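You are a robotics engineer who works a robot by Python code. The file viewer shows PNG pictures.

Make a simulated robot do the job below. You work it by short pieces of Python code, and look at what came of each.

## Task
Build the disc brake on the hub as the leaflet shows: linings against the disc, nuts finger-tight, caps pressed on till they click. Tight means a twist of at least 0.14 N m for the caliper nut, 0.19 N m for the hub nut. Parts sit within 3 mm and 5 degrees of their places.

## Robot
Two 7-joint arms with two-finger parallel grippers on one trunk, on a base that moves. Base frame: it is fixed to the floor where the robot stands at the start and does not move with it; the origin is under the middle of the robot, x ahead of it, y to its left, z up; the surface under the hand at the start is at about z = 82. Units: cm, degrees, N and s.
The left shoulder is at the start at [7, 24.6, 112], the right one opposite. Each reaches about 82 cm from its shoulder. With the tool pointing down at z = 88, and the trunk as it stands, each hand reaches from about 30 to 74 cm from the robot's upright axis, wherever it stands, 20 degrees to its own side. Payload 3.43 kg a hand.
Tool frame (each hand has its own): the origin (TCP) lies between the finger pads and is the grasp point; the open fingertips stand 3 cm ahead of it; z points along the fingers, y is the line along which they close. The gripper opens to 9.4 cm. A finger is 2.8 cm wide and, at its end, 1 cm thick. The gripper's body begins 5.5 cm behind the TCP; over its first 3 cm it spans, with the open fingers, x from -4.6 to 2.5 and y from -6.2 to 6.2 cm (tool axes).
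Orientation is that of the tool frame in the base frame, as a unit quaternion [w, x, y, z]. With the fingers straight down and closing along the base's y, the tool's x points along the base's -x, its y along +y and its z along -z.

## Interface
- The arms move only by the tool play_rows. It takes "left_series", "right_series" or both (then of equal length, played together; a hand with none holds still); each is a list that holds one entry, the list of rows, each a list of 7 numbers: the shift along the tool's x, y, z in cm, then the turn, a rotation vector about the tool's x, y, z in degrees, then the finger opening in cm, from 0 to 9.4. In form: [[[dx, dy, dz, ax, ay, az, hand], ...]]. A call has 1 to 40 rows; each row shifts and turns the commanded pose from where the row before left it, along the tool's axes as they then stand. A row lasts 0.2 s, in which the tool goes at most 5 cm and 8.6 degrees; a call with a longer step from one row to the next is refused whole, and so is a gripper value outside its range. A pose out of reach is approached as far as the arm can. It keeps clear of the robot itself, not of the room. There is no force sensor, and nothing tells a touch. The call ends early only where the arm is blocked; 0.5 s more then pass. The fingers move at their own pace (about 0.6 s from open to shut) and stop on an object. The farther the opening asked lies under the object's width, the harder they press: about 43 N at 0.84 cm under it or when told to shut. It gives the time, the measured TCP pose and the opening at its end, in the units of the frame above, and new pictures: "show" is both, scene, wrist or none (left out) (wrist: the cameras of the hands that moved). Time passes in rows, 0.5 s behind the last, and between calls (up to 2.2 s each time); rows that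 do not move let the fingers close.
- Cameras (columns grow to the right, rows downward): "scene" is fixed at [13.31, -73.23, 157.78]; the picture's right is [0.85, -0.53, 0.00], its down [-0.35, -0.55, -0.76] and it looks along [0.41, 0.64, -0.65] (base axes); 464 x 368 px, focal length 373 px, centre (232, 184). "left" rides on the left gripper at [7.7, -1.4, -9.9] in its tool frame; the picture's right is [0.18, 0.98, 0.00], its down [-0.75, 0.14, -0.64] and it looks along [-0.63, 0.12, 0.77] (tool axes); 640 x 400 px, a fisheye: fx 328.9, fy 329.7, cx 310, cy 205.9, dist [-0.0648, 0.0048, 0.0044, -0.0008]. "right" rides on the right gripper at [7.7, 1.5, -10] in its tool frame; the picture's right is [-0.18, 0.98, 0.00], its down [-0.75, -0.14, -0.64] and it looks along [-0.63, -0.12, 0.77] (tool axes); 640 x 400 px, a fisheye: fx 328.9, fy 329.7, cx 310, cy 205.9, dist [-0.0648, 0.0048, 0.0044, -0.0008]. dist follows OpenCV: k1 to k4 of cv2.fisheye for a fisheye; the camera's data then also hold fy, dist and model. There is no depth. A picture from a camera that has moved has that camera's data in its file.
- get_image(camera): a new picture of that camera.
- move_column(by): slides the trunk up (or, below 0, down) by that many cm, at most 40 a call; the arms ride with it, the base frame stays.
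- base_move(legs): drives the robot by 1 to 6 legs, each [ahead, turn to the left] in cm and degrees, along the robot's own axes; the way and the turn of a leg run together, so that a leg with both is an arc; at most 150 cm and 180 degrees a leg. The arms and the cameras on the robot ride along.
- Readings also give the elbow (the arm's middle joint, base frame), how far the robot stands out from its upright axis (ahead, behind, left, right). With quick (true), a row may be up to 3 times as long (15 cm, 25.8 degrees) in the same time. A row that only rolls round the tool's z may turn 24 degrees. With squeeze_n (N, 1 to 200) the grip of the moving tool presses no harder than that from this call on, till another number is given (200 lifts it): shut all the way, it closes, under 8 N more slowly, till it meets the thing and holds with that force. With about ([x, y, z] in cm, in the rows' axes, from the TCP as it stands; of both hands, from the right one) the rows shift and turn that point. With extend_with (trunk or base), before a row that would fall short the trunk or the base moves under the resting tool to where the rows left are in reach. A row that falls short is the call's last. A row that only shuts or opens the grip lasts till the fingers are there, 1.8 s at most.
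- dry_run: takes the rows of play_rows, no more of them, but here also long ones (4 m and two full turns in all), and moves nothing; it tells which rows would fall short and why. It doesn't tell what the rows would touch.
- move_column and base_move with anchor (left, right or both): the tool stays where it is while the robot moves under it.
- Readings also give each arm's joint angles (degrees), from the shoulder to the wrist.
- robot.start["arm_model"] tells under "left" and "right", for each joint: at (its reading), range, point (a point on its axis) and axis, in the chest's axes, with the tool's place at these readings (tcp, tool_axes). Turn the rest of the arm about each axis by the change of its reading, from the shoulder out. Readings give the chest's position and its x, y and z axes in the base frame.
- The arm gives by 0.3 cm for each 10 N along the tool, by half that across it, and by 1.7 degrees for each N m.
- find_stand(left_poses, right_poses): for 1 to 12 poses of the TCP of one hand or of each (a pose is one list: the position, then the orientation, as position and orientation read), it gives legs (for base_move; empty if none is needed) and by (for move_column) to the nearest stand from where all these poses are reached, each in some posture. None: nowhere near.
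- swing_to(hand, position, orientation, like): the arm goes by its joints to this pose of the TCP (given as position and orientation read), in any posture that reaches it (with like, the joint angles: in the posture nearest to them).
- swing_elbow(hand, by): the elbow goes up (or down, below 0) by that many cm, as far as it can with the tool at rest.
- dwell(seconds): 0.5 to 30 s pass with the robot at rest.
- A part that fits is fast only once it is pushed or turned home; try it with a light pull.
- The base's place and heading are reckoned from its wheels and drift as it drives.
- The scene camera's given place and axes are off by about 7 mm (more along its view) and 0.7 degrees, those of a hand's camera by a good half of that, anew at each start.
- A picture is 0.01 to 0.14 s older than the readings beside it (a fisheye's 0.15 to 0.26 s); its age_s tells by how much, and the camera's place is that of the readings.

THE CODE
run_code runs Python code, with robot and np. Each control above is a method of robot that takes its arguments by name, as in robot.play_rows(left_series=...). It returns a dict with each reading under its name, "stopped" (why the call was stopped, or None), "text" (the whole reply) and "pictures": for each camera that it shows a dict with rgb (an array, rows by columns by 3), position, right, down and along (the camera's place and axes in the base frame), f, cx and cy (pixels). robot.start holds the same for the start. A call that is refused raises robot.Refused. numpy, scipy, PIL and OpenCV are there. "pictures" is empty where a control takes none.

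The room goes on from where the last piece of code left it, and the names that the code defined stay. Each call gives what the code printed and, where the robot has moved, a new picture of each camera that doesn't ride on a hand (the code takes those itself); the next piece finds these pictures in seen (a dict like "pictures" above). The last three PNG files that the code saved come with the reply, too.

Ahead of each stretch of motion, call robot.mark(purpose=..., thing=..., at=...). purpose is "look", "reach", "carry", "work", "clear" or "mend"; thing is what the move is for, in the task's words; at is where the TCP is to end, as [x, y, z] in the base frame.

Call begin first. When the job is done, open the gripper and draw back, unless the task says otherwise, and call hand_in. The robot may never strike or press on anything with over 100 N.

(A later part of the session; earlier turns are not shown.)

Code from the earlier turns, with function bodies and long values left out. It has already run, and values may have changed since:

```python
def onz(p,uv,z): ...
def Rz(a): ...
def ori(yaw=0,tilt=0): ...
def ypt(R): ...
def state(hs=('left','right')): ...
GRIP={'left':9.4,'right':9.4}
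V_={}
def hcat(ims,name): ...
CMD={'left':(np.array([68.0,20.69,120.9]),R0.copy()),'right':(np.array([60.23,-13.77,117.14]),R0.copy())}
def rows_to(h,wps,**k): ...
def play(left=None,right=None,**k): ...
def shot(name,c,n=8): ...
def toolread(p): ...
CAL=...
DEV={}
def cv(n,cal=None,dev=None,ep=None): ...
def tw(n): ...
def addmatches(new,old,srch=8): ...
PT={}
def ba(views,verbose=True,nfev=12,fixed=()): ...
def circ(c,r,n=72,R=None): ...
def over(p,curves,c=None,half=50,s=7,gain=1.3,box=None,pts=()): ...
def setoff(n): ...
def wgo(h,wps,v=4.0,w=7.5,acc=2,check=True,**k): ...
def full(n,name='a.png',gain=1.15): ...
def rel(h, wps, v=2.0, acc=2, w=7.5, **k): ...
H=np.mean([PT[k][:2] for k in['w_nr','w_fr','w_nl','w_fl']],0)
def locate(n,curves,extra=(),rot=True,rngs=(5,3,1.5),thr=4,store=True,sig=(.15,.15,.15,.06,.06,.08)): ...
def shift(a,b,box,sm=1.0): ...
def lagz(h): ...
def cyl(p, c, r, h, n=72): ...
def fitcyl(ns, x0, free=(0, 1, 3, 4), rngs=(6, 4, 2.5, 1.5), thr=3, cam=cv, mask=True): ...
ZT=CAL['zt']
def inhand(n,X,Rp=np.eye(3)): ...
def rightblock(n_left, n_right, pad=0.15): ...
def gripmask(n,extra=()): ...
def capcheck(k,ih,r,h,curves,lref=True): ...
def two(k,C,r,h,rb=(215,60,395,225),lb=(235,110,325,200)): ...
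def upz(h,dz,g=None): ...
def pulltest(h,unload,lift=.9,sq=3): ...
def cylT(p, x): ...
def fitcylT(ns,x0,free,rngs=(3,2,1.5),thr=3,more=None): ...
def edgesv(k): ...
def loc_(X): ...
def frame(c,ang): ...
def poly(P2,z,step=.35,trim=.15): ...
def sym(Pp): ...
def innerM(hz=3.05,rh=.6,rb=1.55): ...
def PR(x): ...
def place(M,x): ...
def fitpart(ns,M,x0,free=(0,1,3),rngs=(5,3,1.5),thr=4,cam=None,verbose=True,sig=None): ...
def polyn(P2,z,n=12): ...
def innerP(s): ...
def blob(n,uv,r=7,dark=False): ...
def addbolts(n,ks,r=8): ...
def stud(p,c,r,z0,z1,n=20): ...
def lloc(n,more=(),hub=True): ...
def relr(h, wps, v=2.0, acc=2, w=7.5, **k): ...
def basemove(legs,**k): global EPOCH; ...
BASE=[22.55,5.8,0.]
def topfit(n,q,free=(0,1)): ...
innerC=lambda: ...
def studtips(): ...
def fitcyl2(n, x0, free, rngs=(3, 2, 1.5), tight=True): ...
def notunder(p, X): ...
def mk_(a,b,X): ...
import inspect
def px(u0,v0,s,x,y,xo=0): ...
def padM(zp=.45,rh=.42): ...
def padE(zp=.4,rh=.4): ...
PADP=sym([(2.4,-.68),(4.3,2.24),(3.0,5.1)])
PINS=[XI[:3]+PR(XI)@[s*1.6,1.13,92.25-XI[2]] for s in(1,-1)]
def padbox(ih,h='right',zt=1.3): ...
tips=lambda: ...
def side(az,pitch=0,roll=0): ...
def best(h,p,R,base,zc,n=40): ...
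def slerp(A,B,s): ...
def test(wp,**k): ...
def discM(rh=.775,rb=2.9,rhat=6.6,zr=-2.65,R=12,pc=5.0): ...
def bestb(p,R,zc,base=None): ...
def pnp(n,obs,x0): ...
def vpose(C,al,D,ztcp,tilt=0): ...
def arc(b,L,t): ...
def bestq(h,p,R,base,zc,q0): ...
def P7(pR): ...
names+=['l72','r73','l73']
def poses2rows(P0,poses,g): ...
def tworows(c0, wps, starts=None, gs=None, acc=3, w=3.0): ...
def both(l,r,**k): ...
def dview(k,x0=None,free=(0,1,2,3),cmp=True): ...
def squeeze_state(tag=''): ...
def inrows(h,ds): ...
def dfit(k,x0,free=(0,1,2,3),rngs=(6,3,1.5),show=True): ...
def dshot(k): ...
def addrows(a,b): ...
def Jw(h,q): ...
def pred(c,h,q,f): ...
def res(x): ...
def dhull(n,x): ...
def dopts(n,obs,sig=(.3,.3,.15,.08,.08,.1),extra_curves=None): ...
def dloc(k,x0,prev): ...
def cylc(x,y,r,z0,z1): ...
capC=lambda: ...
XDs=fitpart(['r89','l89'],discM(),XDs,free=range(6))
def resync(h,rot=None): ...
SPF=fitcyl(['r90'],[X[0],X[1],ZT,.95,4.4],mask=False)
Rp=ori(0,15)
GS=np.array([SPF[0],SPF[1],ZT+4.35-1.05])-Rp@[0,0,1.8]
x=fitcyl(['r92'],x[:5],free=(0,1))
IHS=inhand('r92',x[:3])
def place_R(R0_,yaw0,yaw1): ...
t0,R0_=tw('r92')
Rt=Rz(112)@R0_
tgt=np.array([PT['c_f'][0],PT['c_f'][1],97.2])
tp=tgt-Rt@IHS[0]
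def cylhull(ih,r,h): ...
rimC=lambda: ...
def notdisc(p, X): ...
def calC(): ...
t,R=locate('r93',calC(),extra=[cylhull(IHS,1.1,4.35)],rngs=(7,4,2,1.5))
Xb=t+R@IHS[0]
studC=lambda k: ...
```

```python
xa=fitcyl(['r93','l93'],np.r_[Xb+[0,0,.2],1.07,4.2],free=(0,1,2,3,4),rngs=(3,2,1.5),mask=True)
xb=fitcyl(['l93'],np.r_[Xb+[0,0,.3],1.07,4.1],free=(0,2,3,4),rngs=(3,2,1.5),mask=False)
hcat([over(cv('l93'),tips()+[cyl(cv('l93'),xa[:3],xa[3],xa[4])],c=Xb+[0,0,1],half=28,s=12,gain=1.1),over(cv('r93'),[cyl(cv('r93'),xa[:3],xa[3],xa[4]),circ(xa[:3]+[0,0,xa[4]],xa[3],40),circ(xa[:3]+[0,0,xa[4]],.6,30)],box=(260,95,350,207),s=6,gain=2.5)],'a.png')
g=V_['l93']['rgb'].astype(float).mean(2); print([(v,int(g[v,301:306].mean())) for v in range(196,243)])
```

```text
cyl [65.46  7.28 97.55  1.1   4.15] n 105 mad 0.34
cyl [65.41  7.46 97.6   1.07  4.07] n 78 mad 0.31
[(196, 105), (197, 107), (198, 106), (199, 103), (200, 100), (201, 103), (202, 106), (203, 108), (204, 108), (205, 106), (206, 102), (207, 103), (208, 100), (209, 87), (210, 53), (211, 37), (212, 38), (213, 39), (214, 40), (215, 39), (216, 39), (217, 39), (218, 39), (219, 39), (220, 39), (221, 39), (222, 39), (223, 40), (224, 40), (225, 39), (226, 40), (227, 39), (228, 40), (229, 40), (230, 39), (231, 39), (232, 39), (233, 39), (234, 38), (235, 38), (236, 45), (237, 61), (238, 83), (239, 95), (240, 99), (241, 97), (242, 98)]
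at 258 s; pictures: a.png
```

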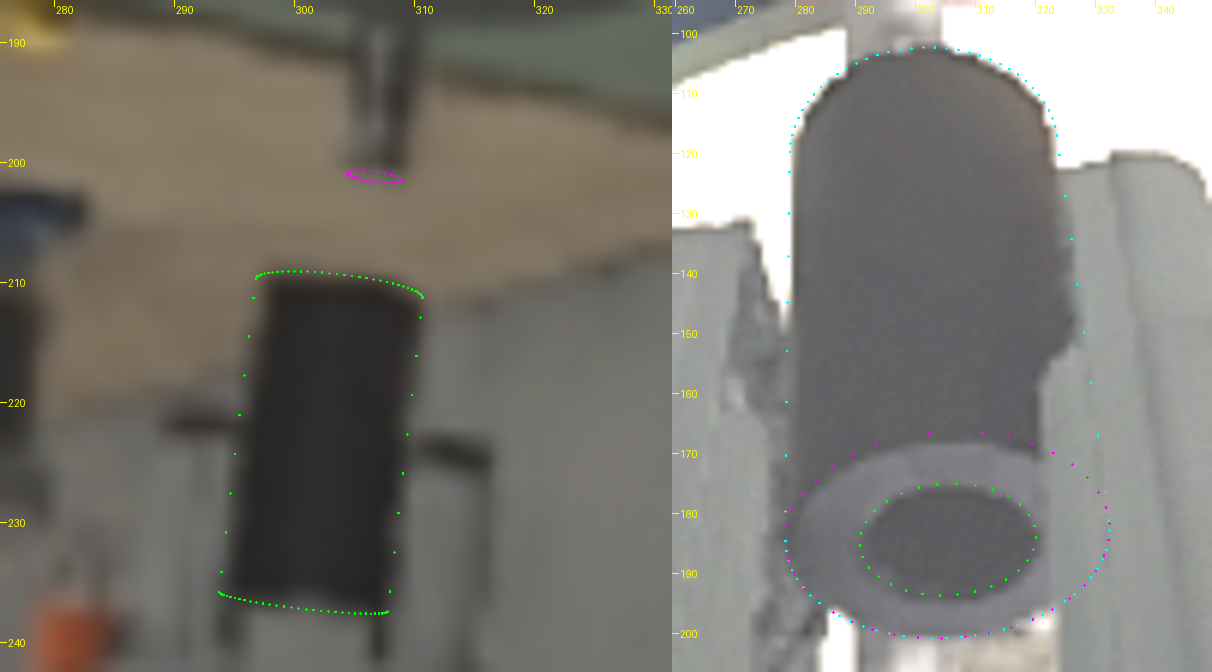

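```python
Xb=np.array([65.44,7.35,97.42]); IHS=inhand('r93',Xb); print(IHS[0])
d=np.r_[PT['c_f'][:2]-Xb[:2],0]
rel('right',[(d+[0,0,-.5],0,.5),(d+[0,0,-.95],0,.4)])
shot('r94','right'); DEV['r94']=DEV['r93'].copy(); shot('l94','left'); DEV['l94']=DEV['l93'].copy()
t,R=locate('r94',calC(),extra=[cylhull(IHS,1.1,4.35)]); Xb=t+R@IHS[0]; print(Xb,PT['c_f'])
xb=fitcyl(['l94'],np.r_[Xb,1.07,4.1],free=(0,2),rngs=(3,2,1.5),mask=False)
hcat([over(cv('l94'),tips()+[cyl(cv('l94'),Xb,1.07,4.25)],c=Xb+[0,0,1],half=28,s=12,gain=1.1),over(cv('r94'),[cyl(cv('r94'),Xb,1.07,4.25)]+studC('c_f'),box=(260,45,350,157),s=6,gain=1.5)],'a.png')
```

```text
[ 0.78 -0.01  4.89]
right cmd [ 65.93   6.86 101.33] meas-cmd [0.05 0.13 0.02] rot [-0.2   0.33  0.12] gap 2.13 q [121.  90.  46. 138. -69. -81.  -7.] chest z 126.05
r94 tool [ 65.72   7.21 101.38] [111.76  14.6    0.21] dev [-0.1  -0.15  0.07 -0.03 -0.   -0.07] n 185 mad 0.39 | tool-cmd [-0.22  0.35  0.06] [-0.29  0.38  0.55]
[65.53  7.65 96.46] [65.62  7.66 96.07]
cyl [65.58  7.65 96.6   1.07  4.1 ] n 67 mad 0.26
at 259 s; pictures: scene, a.png
```

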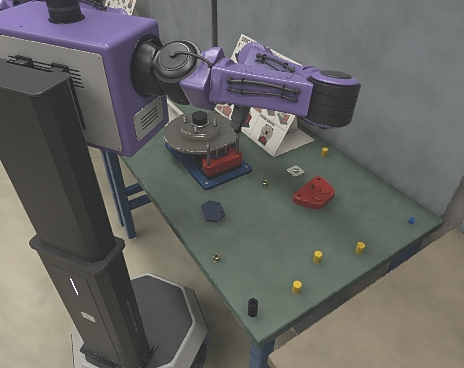

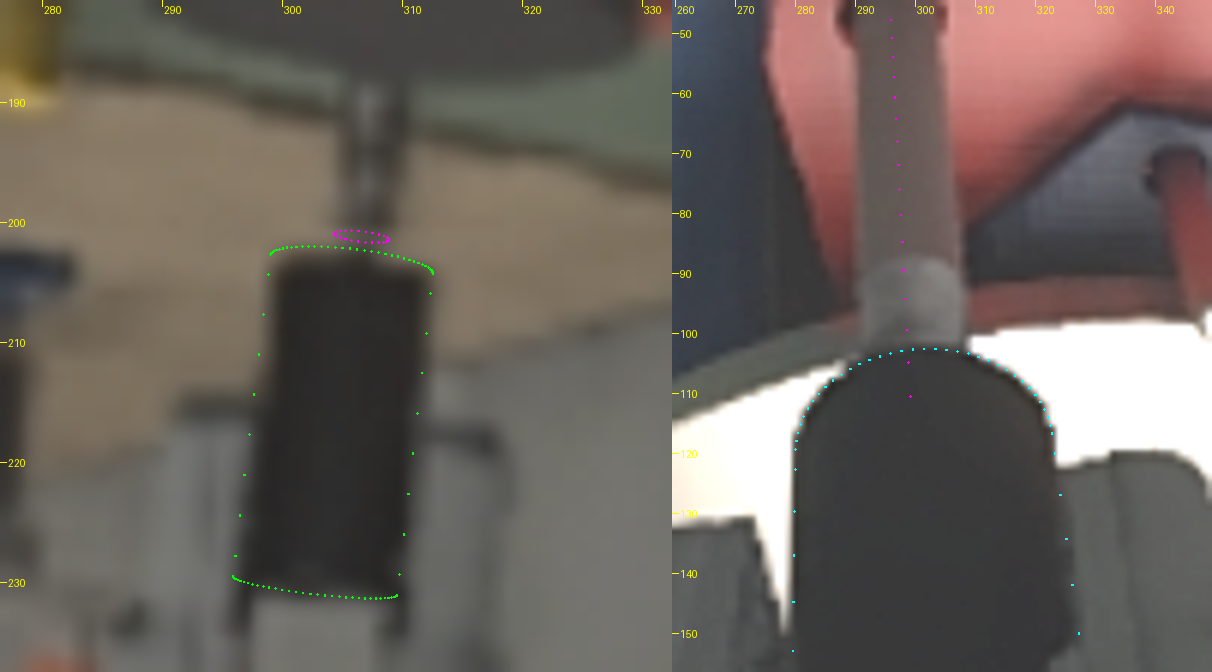

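```python
rel('right',[([.09,0,-.25],0,.3),([.1,0,-1.4],0,.4)])
shot('r95','right'); DEV['r95']=DEV['r94'].copy()
t,R=locate('r95',calC(),extra=[cylhull(IHS,1.1,4.35)]); Xb=t+R@IHS[0]; print(Xb,PT['c_f'])
print(shift(V_['r94']['rgb'],V_['r95']['rgb'],(284,160,318,198)))
over(cv('r95'),[cyl(cv('r95'),Xb,1.07,4.25)]+studC('c_f'),box=(240,45,380,207),s=5,gain=1.8).save('a.png')
```

```text
right cmd [66.03  6.86 99.93] meas-cmd [-0.05  0.1   0.23] rot [-0.09  0.52  0.04] gap 2.13 q [120.  90.  44. 137. -72. -78.  -8.] chest z 126.21
r95 tool [ 65.78   7.2  100.05] [111.69  14.76   0.27] dev [-0.08 -0.11 -0.02 -0.03  0.01 -0.07] n 170 mad 0.38 | tool-cmd [-0.26  0.34  0.12] [-0.16  0.49  0.49]
[65.58  7.65 95.13] [65.62  7.66 96.07]
[-0.06  0.03]
at 261 s; pictures: scene, a.png
```

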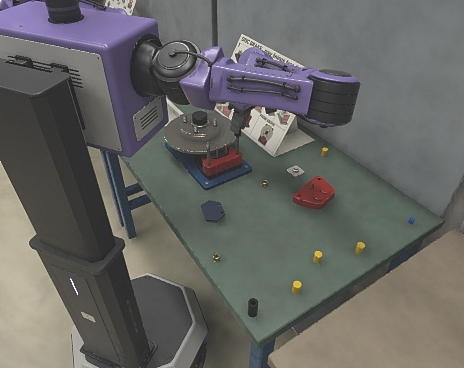

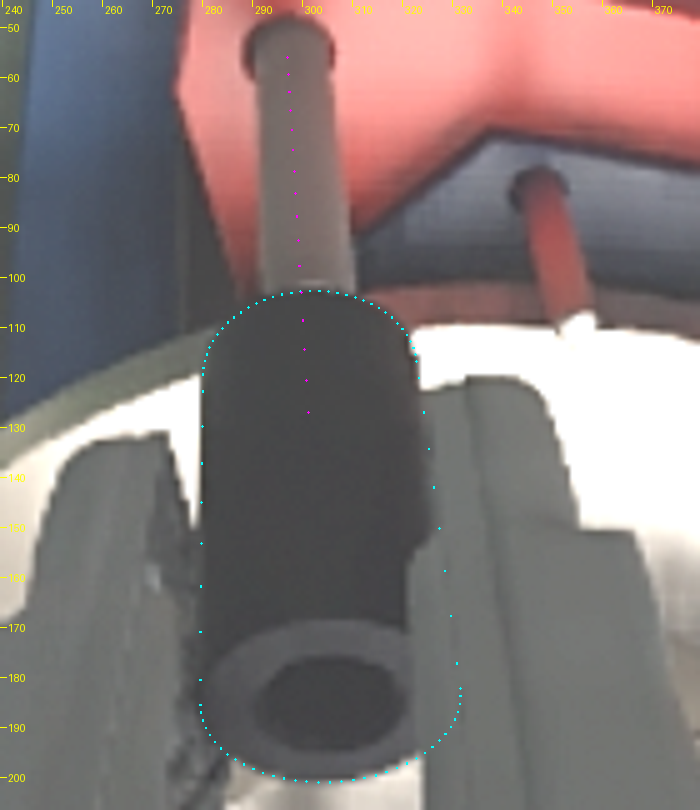

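```python
rel('right',[([.02,0,-6.2],0,1.4),([.02,0,-7.15],0,.5)])
shot('r96','right'); DEV['r96']=DEV['r95'].copy()
t,R=locate('r96',calC(),extra=[cylhull(IHS,1.1,4.35)]); Xb=t+R@IHS[0]; print(Xb,PT['c_f'])
print(shift(V_['r94']['rgb'],V_['r96']['rgb'],(284,105,318,170)))
over(cv('r96'),[cyl(cv('r96'),Xb,1.07,4.25)]+studC('c_f'),box=(200,45,440,260),s=4,gain=1.8).save('a.png')
```

```text
right cmd [66.05  6.86 92.78] meas-cmd [-0.08  0.08  0.32] rot [-0.04  0.34  0.27] gap 2.13 q [112.  82.  38. 132. -85. -61. -11.] chest z 126.22
r96 tool [65.69  7.32 93.05] [111.9   14.75   0.11] dev [-0.15  0.   -0.03  0.    0.02 -0.04] n 82 mad 0.37 | tool-cmd [-0.37  0.46  0.27] [-0.12  0.34  0.66]
[65.5   7.77 88.13] [65.62  7.66 96.07]
[ 1.18 -3.04]
at 263 s; pictures: scene, a.png
```

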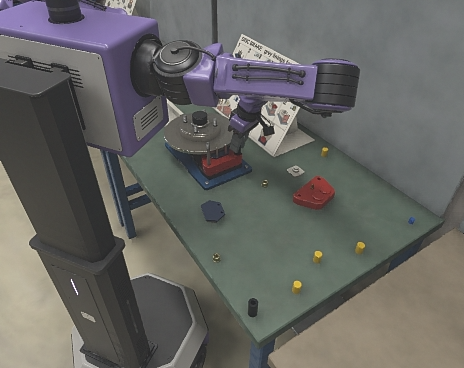

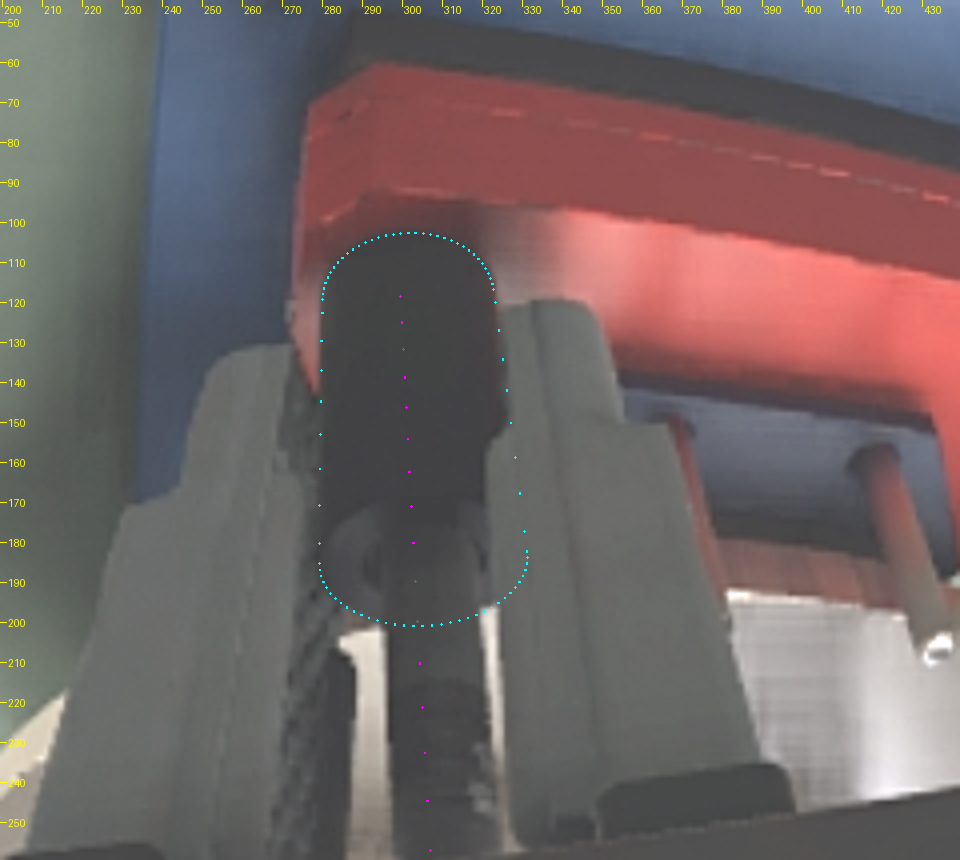

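```python
robot.mark(purpose='clear',thing='far spacer',at=[65.7,7.3,102])
rows=[[0,0,0,0,0,0,3.0]]; GRIP['right']=3.0
rows+=rows_to('right',[(CMD['right'][0]+[0,0,4],None,3.0,2),(CMD['right'][0]+[0,0,9.5],None,3.6,3)],acc=2)
play(right=rows)
shot('r97','right'); DEV['r97']=DEV['r93'].copy()
locate('r97',calC(),extra=[]); S1=fitcyl(['r97'],[*PT['c_f'][:2],88.09,1.07,4.25],free=(0,1,4))
over(cv('r97'),[cyl(cv('r97'),S1[:3],S1[3],S1[4])],box=(230,0,480,160),s=5,gain=1.6).save('a.png')
robot.mark(purpose='reach',thing='near spacer',at=[40.9,-37.5,87])
r=basemove([[-6,-35]],anchor='left'); print(BASE); state()
dshot(98); full('r98','b.png')
```

```text
right cmd [ 66.05   6.86 102.28] meas-cmd [0.07 0.03 0.23] rot [ 0.14  0.25 -0.07] gap 3.59 q [124.  92.  45. 139. -68. -84.  -6.] chest z 126.11
r97 tool [ 65.88   7.12 102.39] [111.73  14.85  -0.09] dev [-0.08 -0.13 -0.05 -0.04 -0.01 -0.01] n 162 mad 0.39 | tool-cmd [-0.18  0.26  0.11] [0.05 0.19 0.44]
cyl [65.61  7.61 88.09  1.07  4.26] n 72 mad 0.29
None [16.92, 6.9, -0.0] [16.82, 6.83, 126.38]
right meas-cmd [0.11 0.35 0.25] [-0.45  0.22  0.46]
[np.float64(16.86687220266306), np.float64(6.688156393926538), 0.0]
left [ 51.93  43.12 103.25] yaw,tilt,roll [-75.56  40.2    0.25] gap 9.38 q [122.8, 117.3, 50.8, 122.9, -44.1, -88.1, -44.5] elb [14.94, 58.36, 118.39]
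right [ 51.73 -19.26 102.53] yaw,tilt,roll [76.76 14.25 -0.15] gap 3.59 q [123.7, 90.8, 44.9, 138.8, -68.0, -83.3, -5.5] elb [26.4, -46.66, 125.47]
base [16.92, 6.9, -0.0] chest [16.82, 6.83, 126.38] t 271.0 stopped None
at 271 s; pictures: scene, a.png, b.png
```

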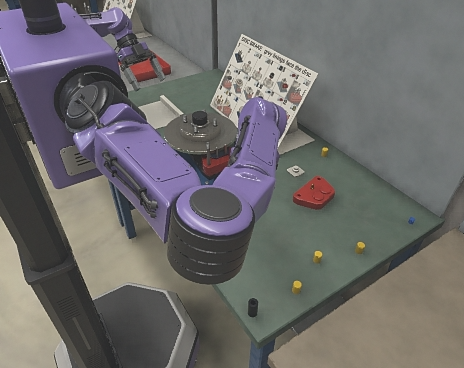

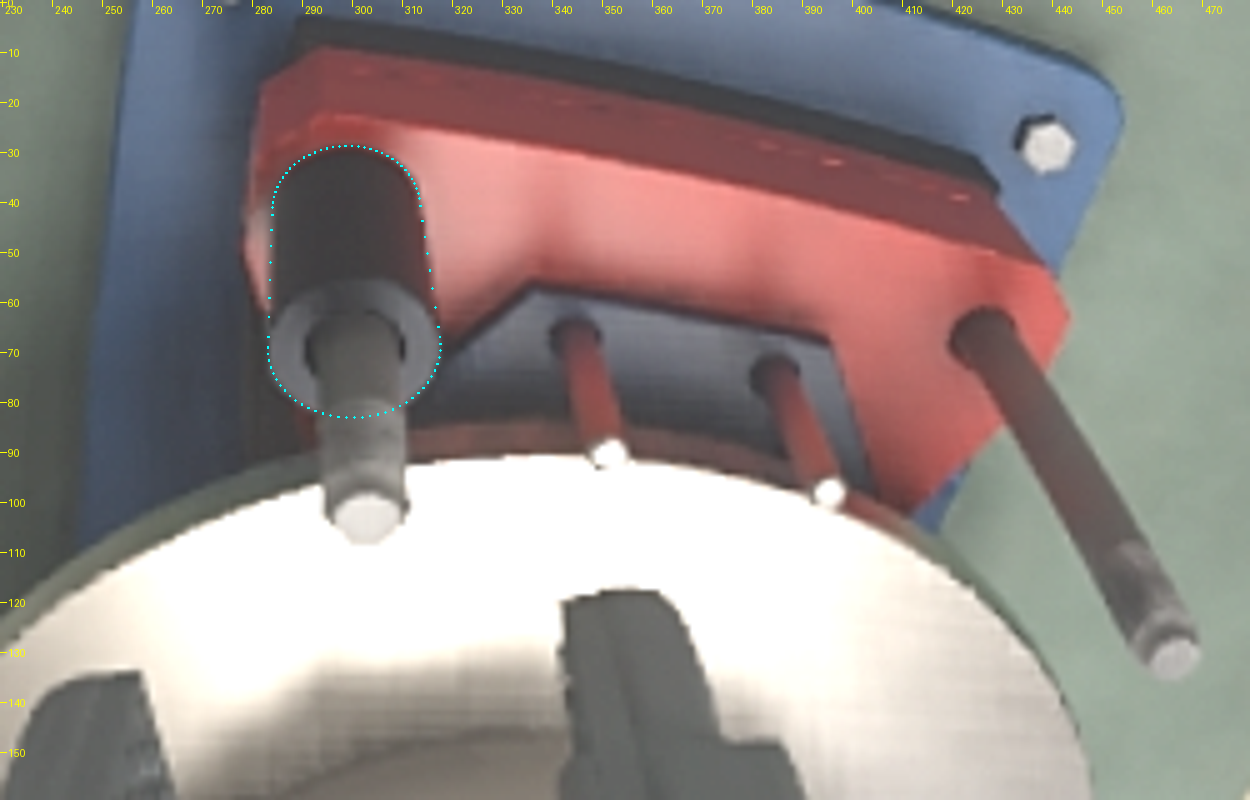

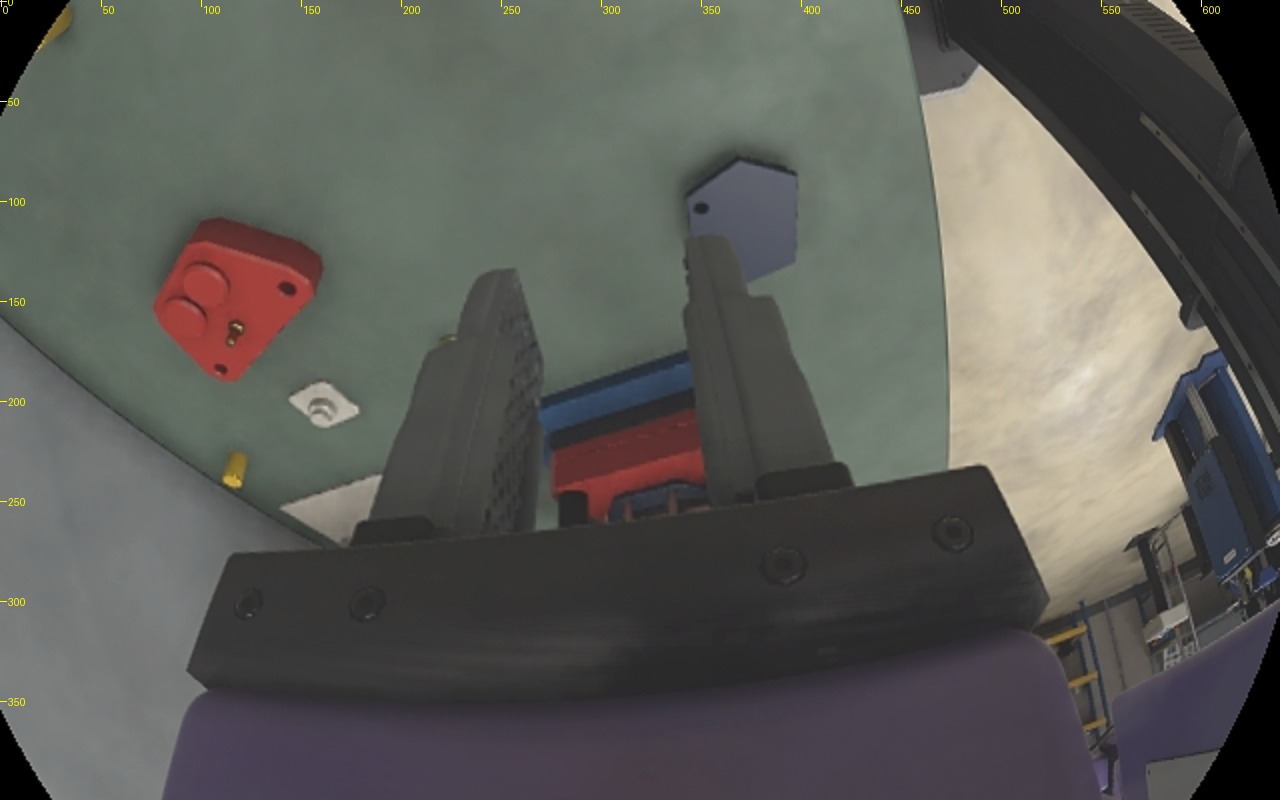

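```python
CAL['ep'][6]=np.array([0.,0,0])
for n in('r98','l98'): DEV[n]=np.zeros(6)
addmatches(['r98','l98'],names,srch=10); addbolts('l98',['b_nl','b_fl'],r=8)
names+=['r98','l98']; _=ba(names,False); print(CAL['ep'][5],CAL['ep'][6],DEV['r98'],DEV['l98'])
resync('right'); resync('left'); V_['r98']['cmd']=CMD['right']; V_['l98']['cmd']=CMD['left']
setoff('r98'); setoff('l98')
wgo('right',[([45,-32,100],ori(73,6),3.6),([40.9,-37.5,94],ori(71,0),3.6,2.5)])
shot('r99','right'); DEV['r99']=np.zeros(6); full('r99')
```

```text
b_nl [289.53  21.7 ] [290.4   20.12]
b_fl [412.39  68.59] [413.59  67.68]
[-0.02  0.32  0.48] [-0.1  -0.2   0.06] [-0.06  0.01 -0.08  0.15  0.01 -0.03] [ 0.06 -0.01  0.08  0.08 -0.02  0.09]
r98 tool [ 51.55 -19.45 102.4 ] [76.8  14.31 -0.14] off [-0.18 -0.19 -0.13] [ 0.06 -0.01  0.04]
l98 tool [ 51.8   42.87 103.28] [-75.37  40.06   0.28] off [-0.13 -0.25  0.03] [0.14 0.01 0.21]
right cmd [ 41.08 -37.31  94.13] meas-cmd [-0.14  0.03 -0.19] rot [ 0.13 -0.1   0.07] gap 3.59 q [ 114.  134.   48.  136.  -87. -104.  -30.] chest z 126.38
at 274 s; pictures: scene, a.png
```

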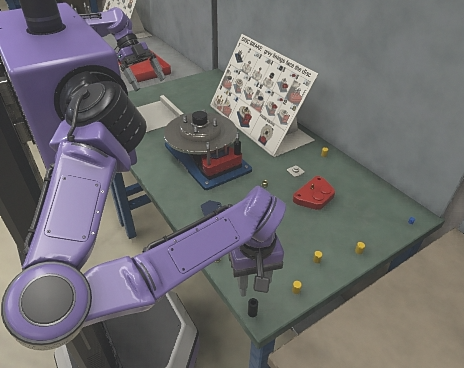

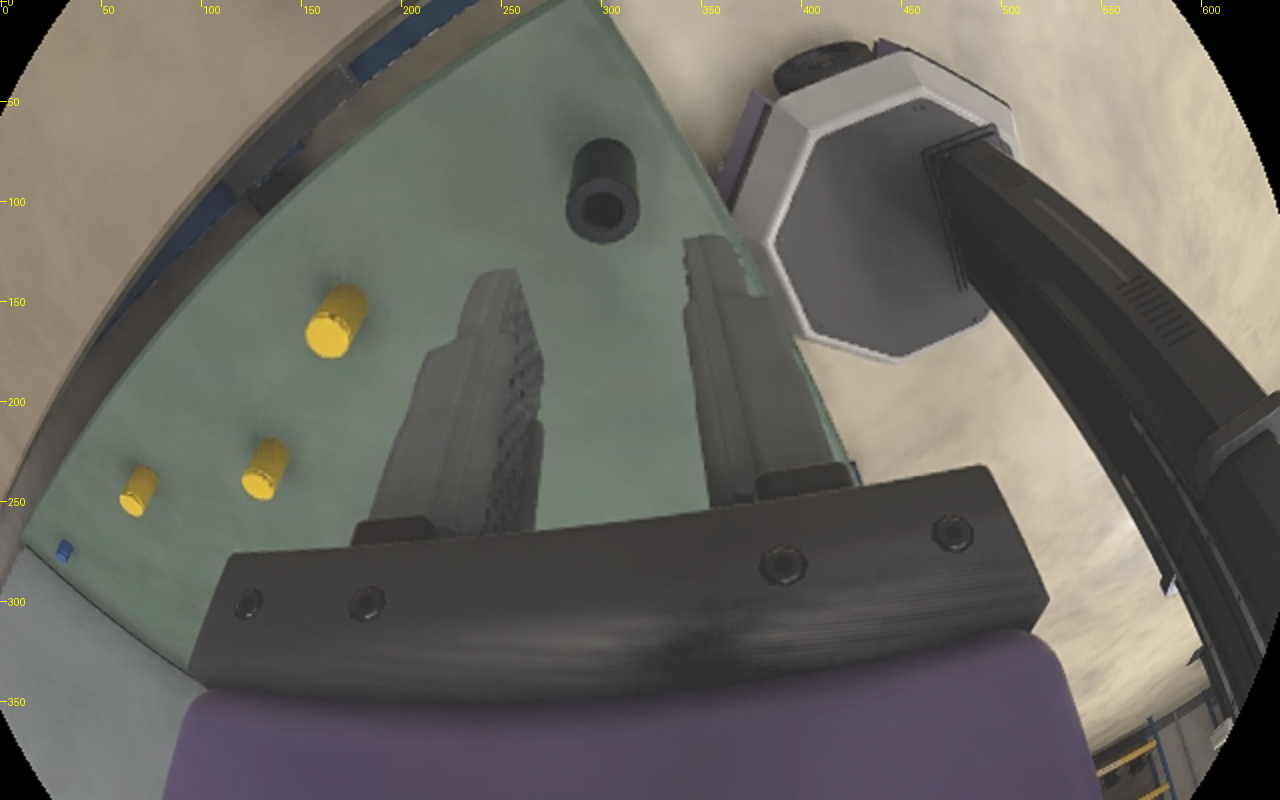

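```python
setoff('r99')
X=onz(cv('r99'),np.array([301.5,104.5]),ZT+4.26)
SPN=fitcyl(['r99'],[X[0],X[1],ZT,1.07,4.26],free=(0,1),mask=False); fitcyl(['r99'],SPN,mask=False)
YC=[]
for uv in((164,169),(129.5,241.5),(66,251.5)):
    X=onz(cv('r99'),np.array(uv,float),ZT+2.56); YC.append(fitcyl(['r99'],[X[0],X[1],ZT,.94,2.56],free=(0,1,4),mask=False))
GS=np.array([SPN[0],SPN[1],ZT+4.26+.6]); Rp=ori(71)
wgo('right',[(GS+[0,0,3],Rp,3.6,2),(GS,Rp,3.6,1.2)])
shot('r100','right'); DEV['r100']=np.zeros(6)
x=fitcyl(['r100'],SPN,free=(0,1)); print(inhand('r100',x[:3])[0])
over(cv('r100'),[cyl(cv('r100'),x[:3],x[3],x[4])],box=(220,70,400,220),s=5,gain=2).save('a.png')
```

```text
r99 tool [ 40.81 -37.52  93.99] [71.16  0.05 -0.12] off [-0.27 -0.21 -0.14] [ 0.07 -0.13  0.2 ]
cyl [ 40.87 -37.94  81.93   1.07   4.26] n 77 mad 0.25
cyl [ 40.88 -37.93  81.93   1.09   4.2 ] n 74 mad 0.17
cyl [ 52.82 -38.56  81.93   0.94   2.56] n 77 mad 0.32
cyl [ 62.96 -34.44  81.93   0.94   2.55] n 79 mad 0.32
cyl [ 74.18 -37.91  81.93   0.94   2.63] n 77 mad 0.23
right cmd [ 41.14 -37.74  86.94] meas-cmd [-0.11 -0.   -0.2 ] rot [ 0.07 -0.13 -0.02] gap 3.59 q [116. 130.  35. 127. -99. -89. -34.] chest z 126.07
cyl [ 40.94 -37.93  81.93   1.07   4.26] n 71 mad 0.32
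[ 0.01 -0.01  4.8 ]
at 276 s; pictures: scene, a.png
```

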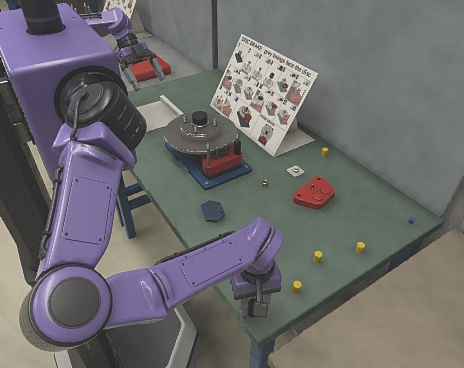

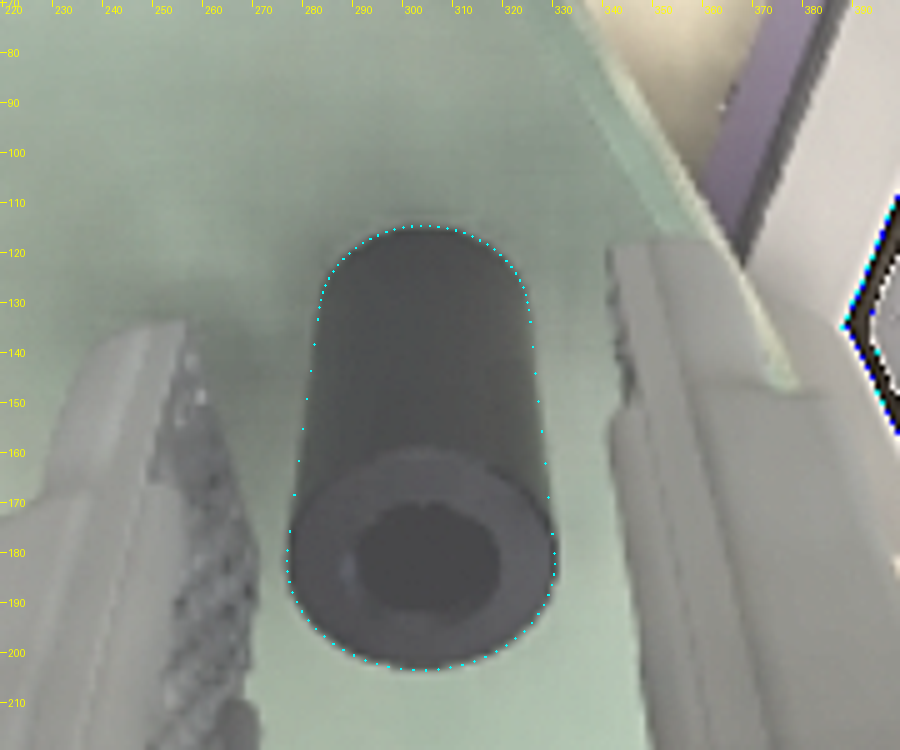

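```python
play(right=[[0,0,0,0,0,0,0]],squeeze_n=25)
shot('r101','right'); DEV['r101']=np.zeros(6)
x=fitcyl(['r101'],x,free=(0,1)); IHS=inhand('r101',x[:3]); print(IHS[0])
t0,R0_=tw('r101'); setoff('r101')
tgt=np.array([PT['c_n'][0],PT['c_n'][1],97.0]); tp=tgt-R0_@IHS[0]
robot.mark(purpose='carry',thing='near spacer',at=[tp[0],tp[1],92.9])
wgo('right',[(t0+[0,0,3.5],R0_,0,2),([47,-32,96],R0_,0,4),([54,-14,102],R0_,0,4),(tp+[0,-1,1],R0_,0,3.5),(tp,R0_,0,1)])
def look(k,prev=None,ih=None,hull=None,curves=None,rngs=(7,4,2,1.5)):
    n='r%s'%k; shot(n,'right'); DEV[n]=np.zeros(6) if prev is None else DEV['r%s'%prev].copy()
    m='l%s'%k; shot(m,'left'); DEV[m]=DEV[LREF].copy(); V_[m]['_tr']=toolread(V_[LREF])
    t,R=locate(n,curves or calC(),extra=[] if hull is None else [hull],rngs=rngs)
    if ih is not None: X=t+R@ih[0]; print('part',X,'axis',(R@ih[1])[:,2].round(3)); return X,R@ih[1]
    return t,R
LREF='l98'; locate('l98',capC()+tips()+rimC())
Xb,_=look(102,None,IHS,cylhull(IHS,1.1,4.3)); print(PT['c_n'])
xb=fitcyl(['l102'],np.r_[Xb,1.07,4.1],free=(0,2),rngs=(4,2,1.5),mask=False)
hcat([over(cv('l102'),tips()+[cyl(cv('l102'),Xb,1.07,4.25)],c=Xb+[0,0,1],half=28,s=12,gain=1.1),over(cv('r102'),[cyl(cv('r102'),Xb,1.07,4.25)]+studC('c_n')+[c_[0] if isinstance(c_,tuple) else c_ for c_ in calC()],box=(130,0,370,210),s=3,gain=1.5)],'a.png')
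```

```text
right cmd [ 41.14 -37.74  86.94] meas-cmd [-0.1  -0.   -0.23] rot [ 0.07 -0.13 -0.02] gap 2.16 q [116. 130.  34. 127. -99. -89. -34.] chest z 126.07
cyl [ 40.93 -37.94  81.93   1.07   4.26] n 35 mad 0.3
[ 0.03 -0.    4.77]
r101 tool [ 40.95 -37.91  86.7 ] [70.8  -0.06  0.08] off [-0.2  -0.17 -0.24] [ 0.04 -0.04  0.  ]
right cmd [ 55.43   7.49 102.  ] meas-cmd [ 0.09 -0.08 -0.  ] rot [ 0.07 -0.13 -0.02] gap 2.16 q [112.  14.  62. 110. -55. -74.  37.] chest z 126.2
l98 tool [ 51.86  43.01 103.14] [-75.42  40.15   0.25] dev [ 0.12  0.13 -0.05 -0.01 -0.02  0.02] n 178 mad 0.49 | tool-cmd [-0.07 -0.11 -0.11] [0.05 0.02 0.14]
r102 tool [ 55.21   7.22 101.9 ] [70.79 -0.09  0.02] dev [-0.11  0.01 -0.07 -0.02  0.01  0.02] n 109 mad 0.44 | tool-cmd [-0.22 -0.27 -0.11] [-0.01 -0.08 -0.01]
part [55.2   7.19 97.13] axis [-0.  0.  1.]
[55.22  7.29 96.18]
cyl [55.44  7.19 97.25  1.07  4.1 ] n 53 mad 0.45
at 281 s; pictures: scene, a.png
```

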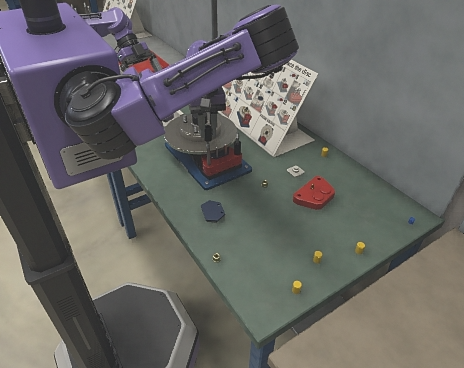

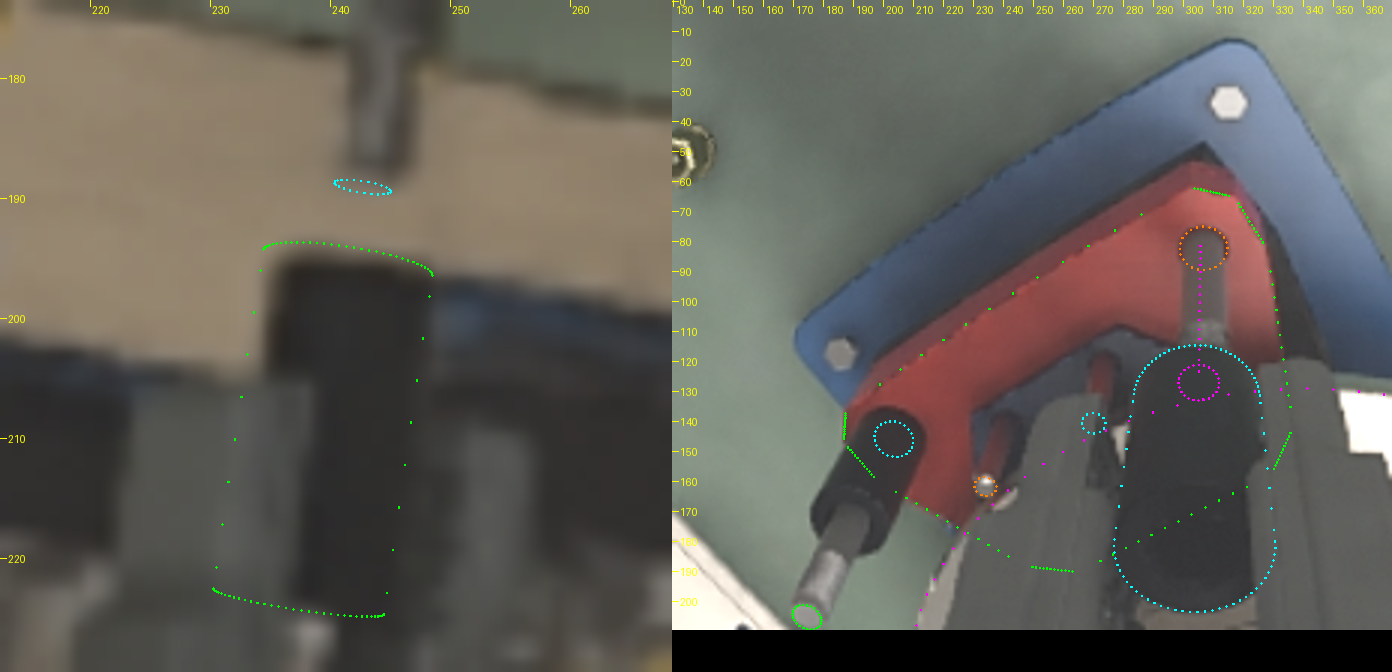

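```python
rel('right',[([.05,.14,-.6],0,.4),([.05,.14,-2.0],0,.4)])
Xb,_=look(103,102,IHS,cylhull(IHS,1.1,4.3)); print(PT['c_n'])
print(shift(V_['r102']['rgb'],V_['r103']['rgb'],(284,155,318,198)))
over(cv('r103'),[cyl(cv('r103'),Xb,1.07,4.25)]+studC('c_n'),box=(240,45,380,207),s=5,gain=1.8).save('a.png')
```

```text
right cmd [ 55.48   7.63 100.  ] meas-cmd [-0.09 -0.16 -0.02] rot [-0.22  0.08 -0.18] gap 2.16 q [110.  13.  60. 109. -58. -72.  37.] chest z 126.15
r103 tool [55.2   7.5  99.93] [70.77 -0.35  0.05] dev [-0.02  0.28 -0.03  0.    0.01  0.03] n 90 mad 0.36 | tool-cmd [-0.28 -0.13 -0.07] [-0.24  0.03 -0.03]
part [55.18  7.45 95.16] axis [0.   0.01 1.  ]
[55.22  7.29 96.18]
[0.44 0.05]
at 283 s; pictures: scene, a.png
```

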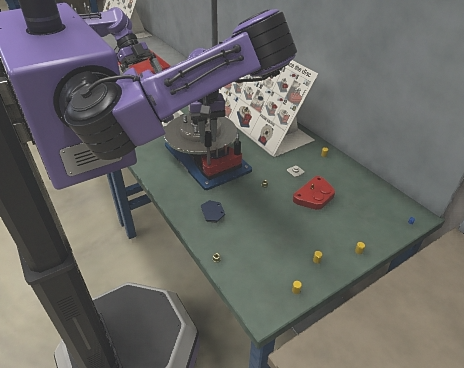

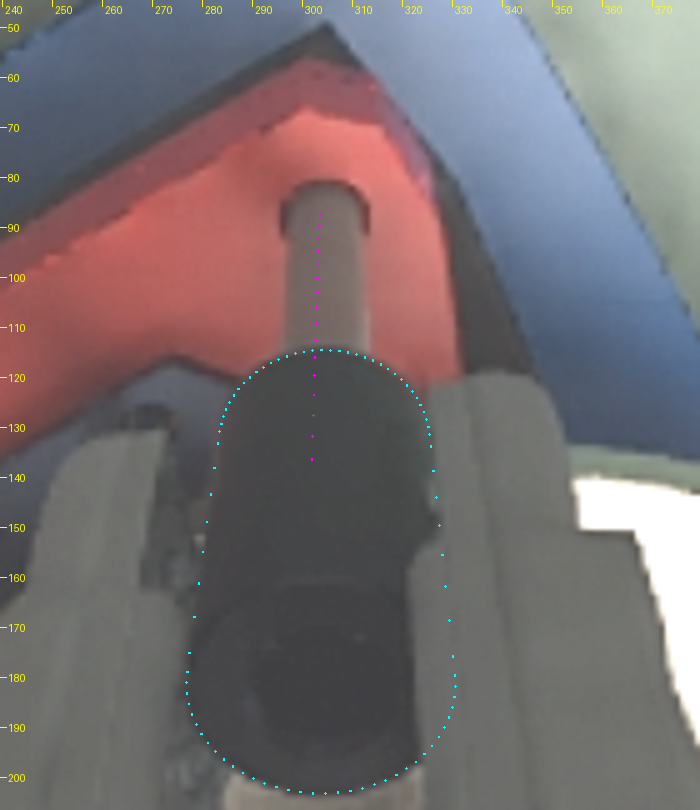

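```python
rel('right',[([0,-.08,-6.2],0,1.4),([0,-.08,-7.2],0,.5)])
Xb,_=look(104,103,IHS,cylhull(IHS,1.1,4.3)); print(PT['c_n'])
over(cv('r104'),[cyl(cv('r104'),Xb,1.07,4.25)]+studC('c_n')+innerC()[:1],box=(160,45,400,260),s=4,gain=1.8).save('a.png')
# pad 2 in earlier views
XP2=np.array([50.98,-6.65,ZT+.8,166-90,0,0])
PM2=lambda:[polyn(PADP,.4,14),circ([1.6,0,.4],.41,24),circ([-1.6,0,.4],.41,24)]
XP2=fitpart(['r98'],PM2(),XP2,rngs=(7,4,2,1.5))
over(cv('r98'),place(PM2(),XP2),c=XP2[:3]+[-2,.5,0],half=45,s=8,gain=1.5).save('b.png')
```

```text
right cmd [55.48  7.55 92.8 ] meas-cmd [-0.05 -0.13  0.12] rot [ 0.16 -0.07 -0.02] gap 2.16 q [102.  10.  56. 105. -68. -66.  37.] chest z 126.08
r104 tool [55.17  7.43 92.98] [70.85  0.03  0.11] dev [-0.09  0.17  0.01  0.01  0.01 -0.01] n 35 mad 0.31 | tool-cmd [-0.31 -0.12  0.18] [ 0.13 -0.04  0.05]
part [55.15  7.41 88.22] axis [ 0. -0.  1.]
[55.22  7.29 96.18]
part [50.95 -6.53 82.73 76.66  0.    0.  ] n 67 mad 0.3
at 285 s; pictures: scene, a.png, b.png
```

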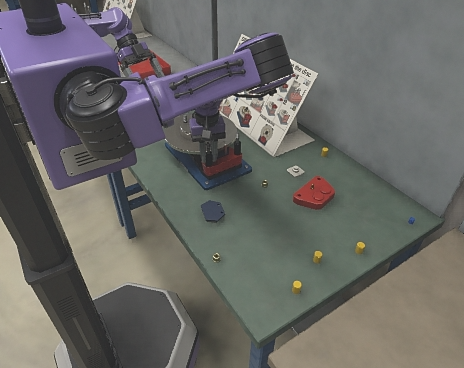

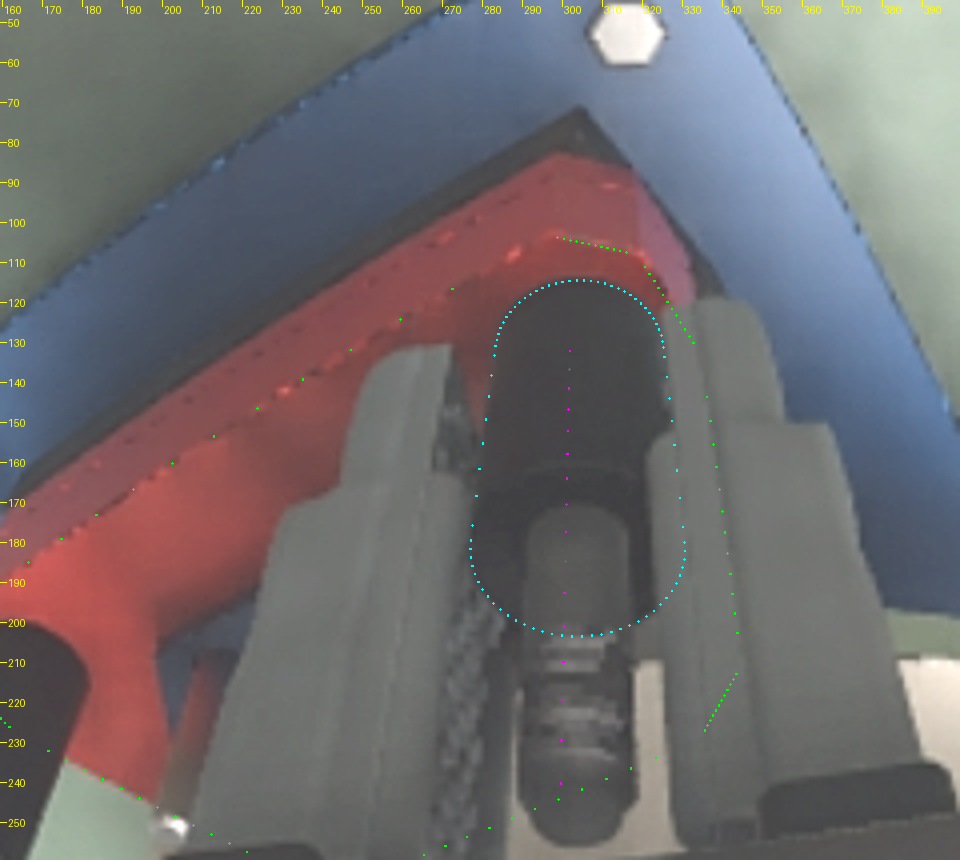

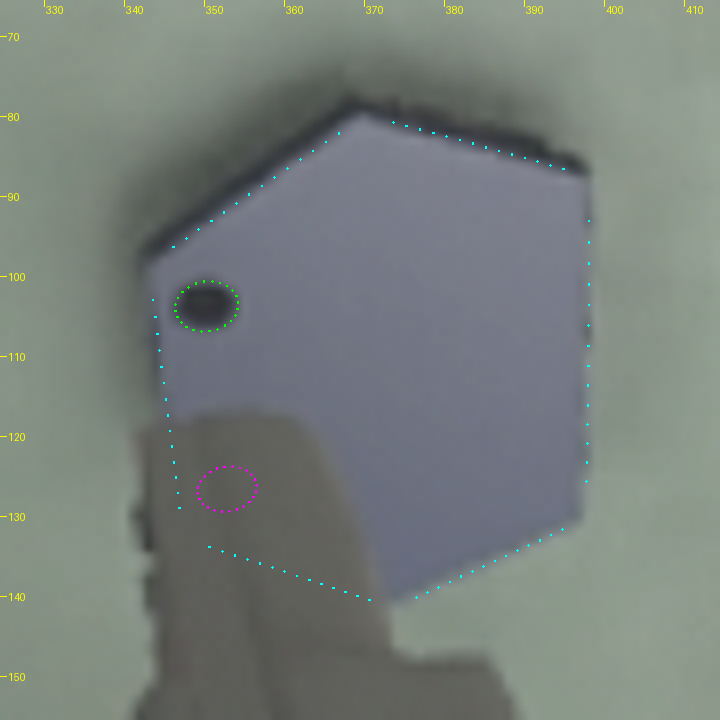

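```python
robot.mark(purpose='clear',thing='near spacer',at=[55.2,7.3,101])
rows=[[0,0,0,0,0,0,3.0]]; GRIP['right']=3.0
rows+=rows_to('right',[(CMD['right'][0]+[0,0,4],None,3.0,2),(CMD['right'][0]+[0,0,8],None,3.4,3)],acc=2)
play(right=rows,squeeze_n=200)
look(105,102); S2=fitcyl(['r105'],[*PT['c_n'][:2],88.09,1.07,4.25],free=(0,1,4)); setoff('r105')
over(cv('r105'),[cyl(cv('r105'),s_[:3],s_[3],s_[4]) for s_ in(S1,S2)],box=(130,30,370,210),s=5,gain=1.6).save('b.png')
G2=XP2[:3]+PR(XP2)@[0,2.3,0]; Y2=XP2[3]+90; print(G2,Y2)
robot.mark(purpose='reach',thing='outer pad',at=[G2[0],G2[1],85.25])
wgo('right',[([52,-1,101],ori(110),7),([G2[0],G2[1],95],ori(Y2-10),9.4),([G2[0],G2[1],87.3],ori(Y2),9.4,2.5)],w=8.4)
shot('r106','right'); DEV['r106']=np.zeros(6)
x=fitpart(['r106'],PM2(),XP2,rngs=(8,4,2,1.5)); print(inhand('r106',x[:3])[0],x[3]+90-ypt(tw('r106')[1])[0],tw('r106')[0])
over(cv('r106'),place(PM2(),x),box=(190,50,430,230),s=5,gain=1.6).save('a.png')
```

```text
right cmd [ 55.48   7.55 100.8 ] meas-cmd [-0.    0.02 -0.16] rot [ 0.23 -0.16  0.07] gap 3.45 q [111.  14.  61. 110. -57. -72.  37.] chest z 126.22
r105 tool [ 55.29   7.53 100.34] [70.91  0.08  0.07] dev [ 0.01  0.16 -0.27 -0.    0.02  0.03] n 90 mad 0.45 | tool-cmd [-0.19 -0.02 -0.46] [ 0.17 -0.09  0.11]
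cyl [55.19  7.36 88.09  1.07  4.27] n 75 mad 0.35
r105 tool [ 55.29   7.53 100.34] [70.91  0.08  0.07] off [-0.19 -0.02 -0.46] [ 0.17 -0.09  0.11]
[48.72 -6.   82.73] 166.65946953139257
right cmd [48.91 -5.98 87.76] meas-cmd [ 0.    0.01 -0.02] rot [-0.14  0.18 -0.1 ] gap 9.34 q [ 89.  40.  53. 126. -94. -72. -54.] chest z 126.21
part [50.86 -6.82 82.73 76.24  0.    0.  ] n 99 mad 0.43
[2.28 0.07 4.98] -0.25216445065279913 [48.68 -6.19 87.72]
at 290 s; pictures: scene, b.png, a.png
```

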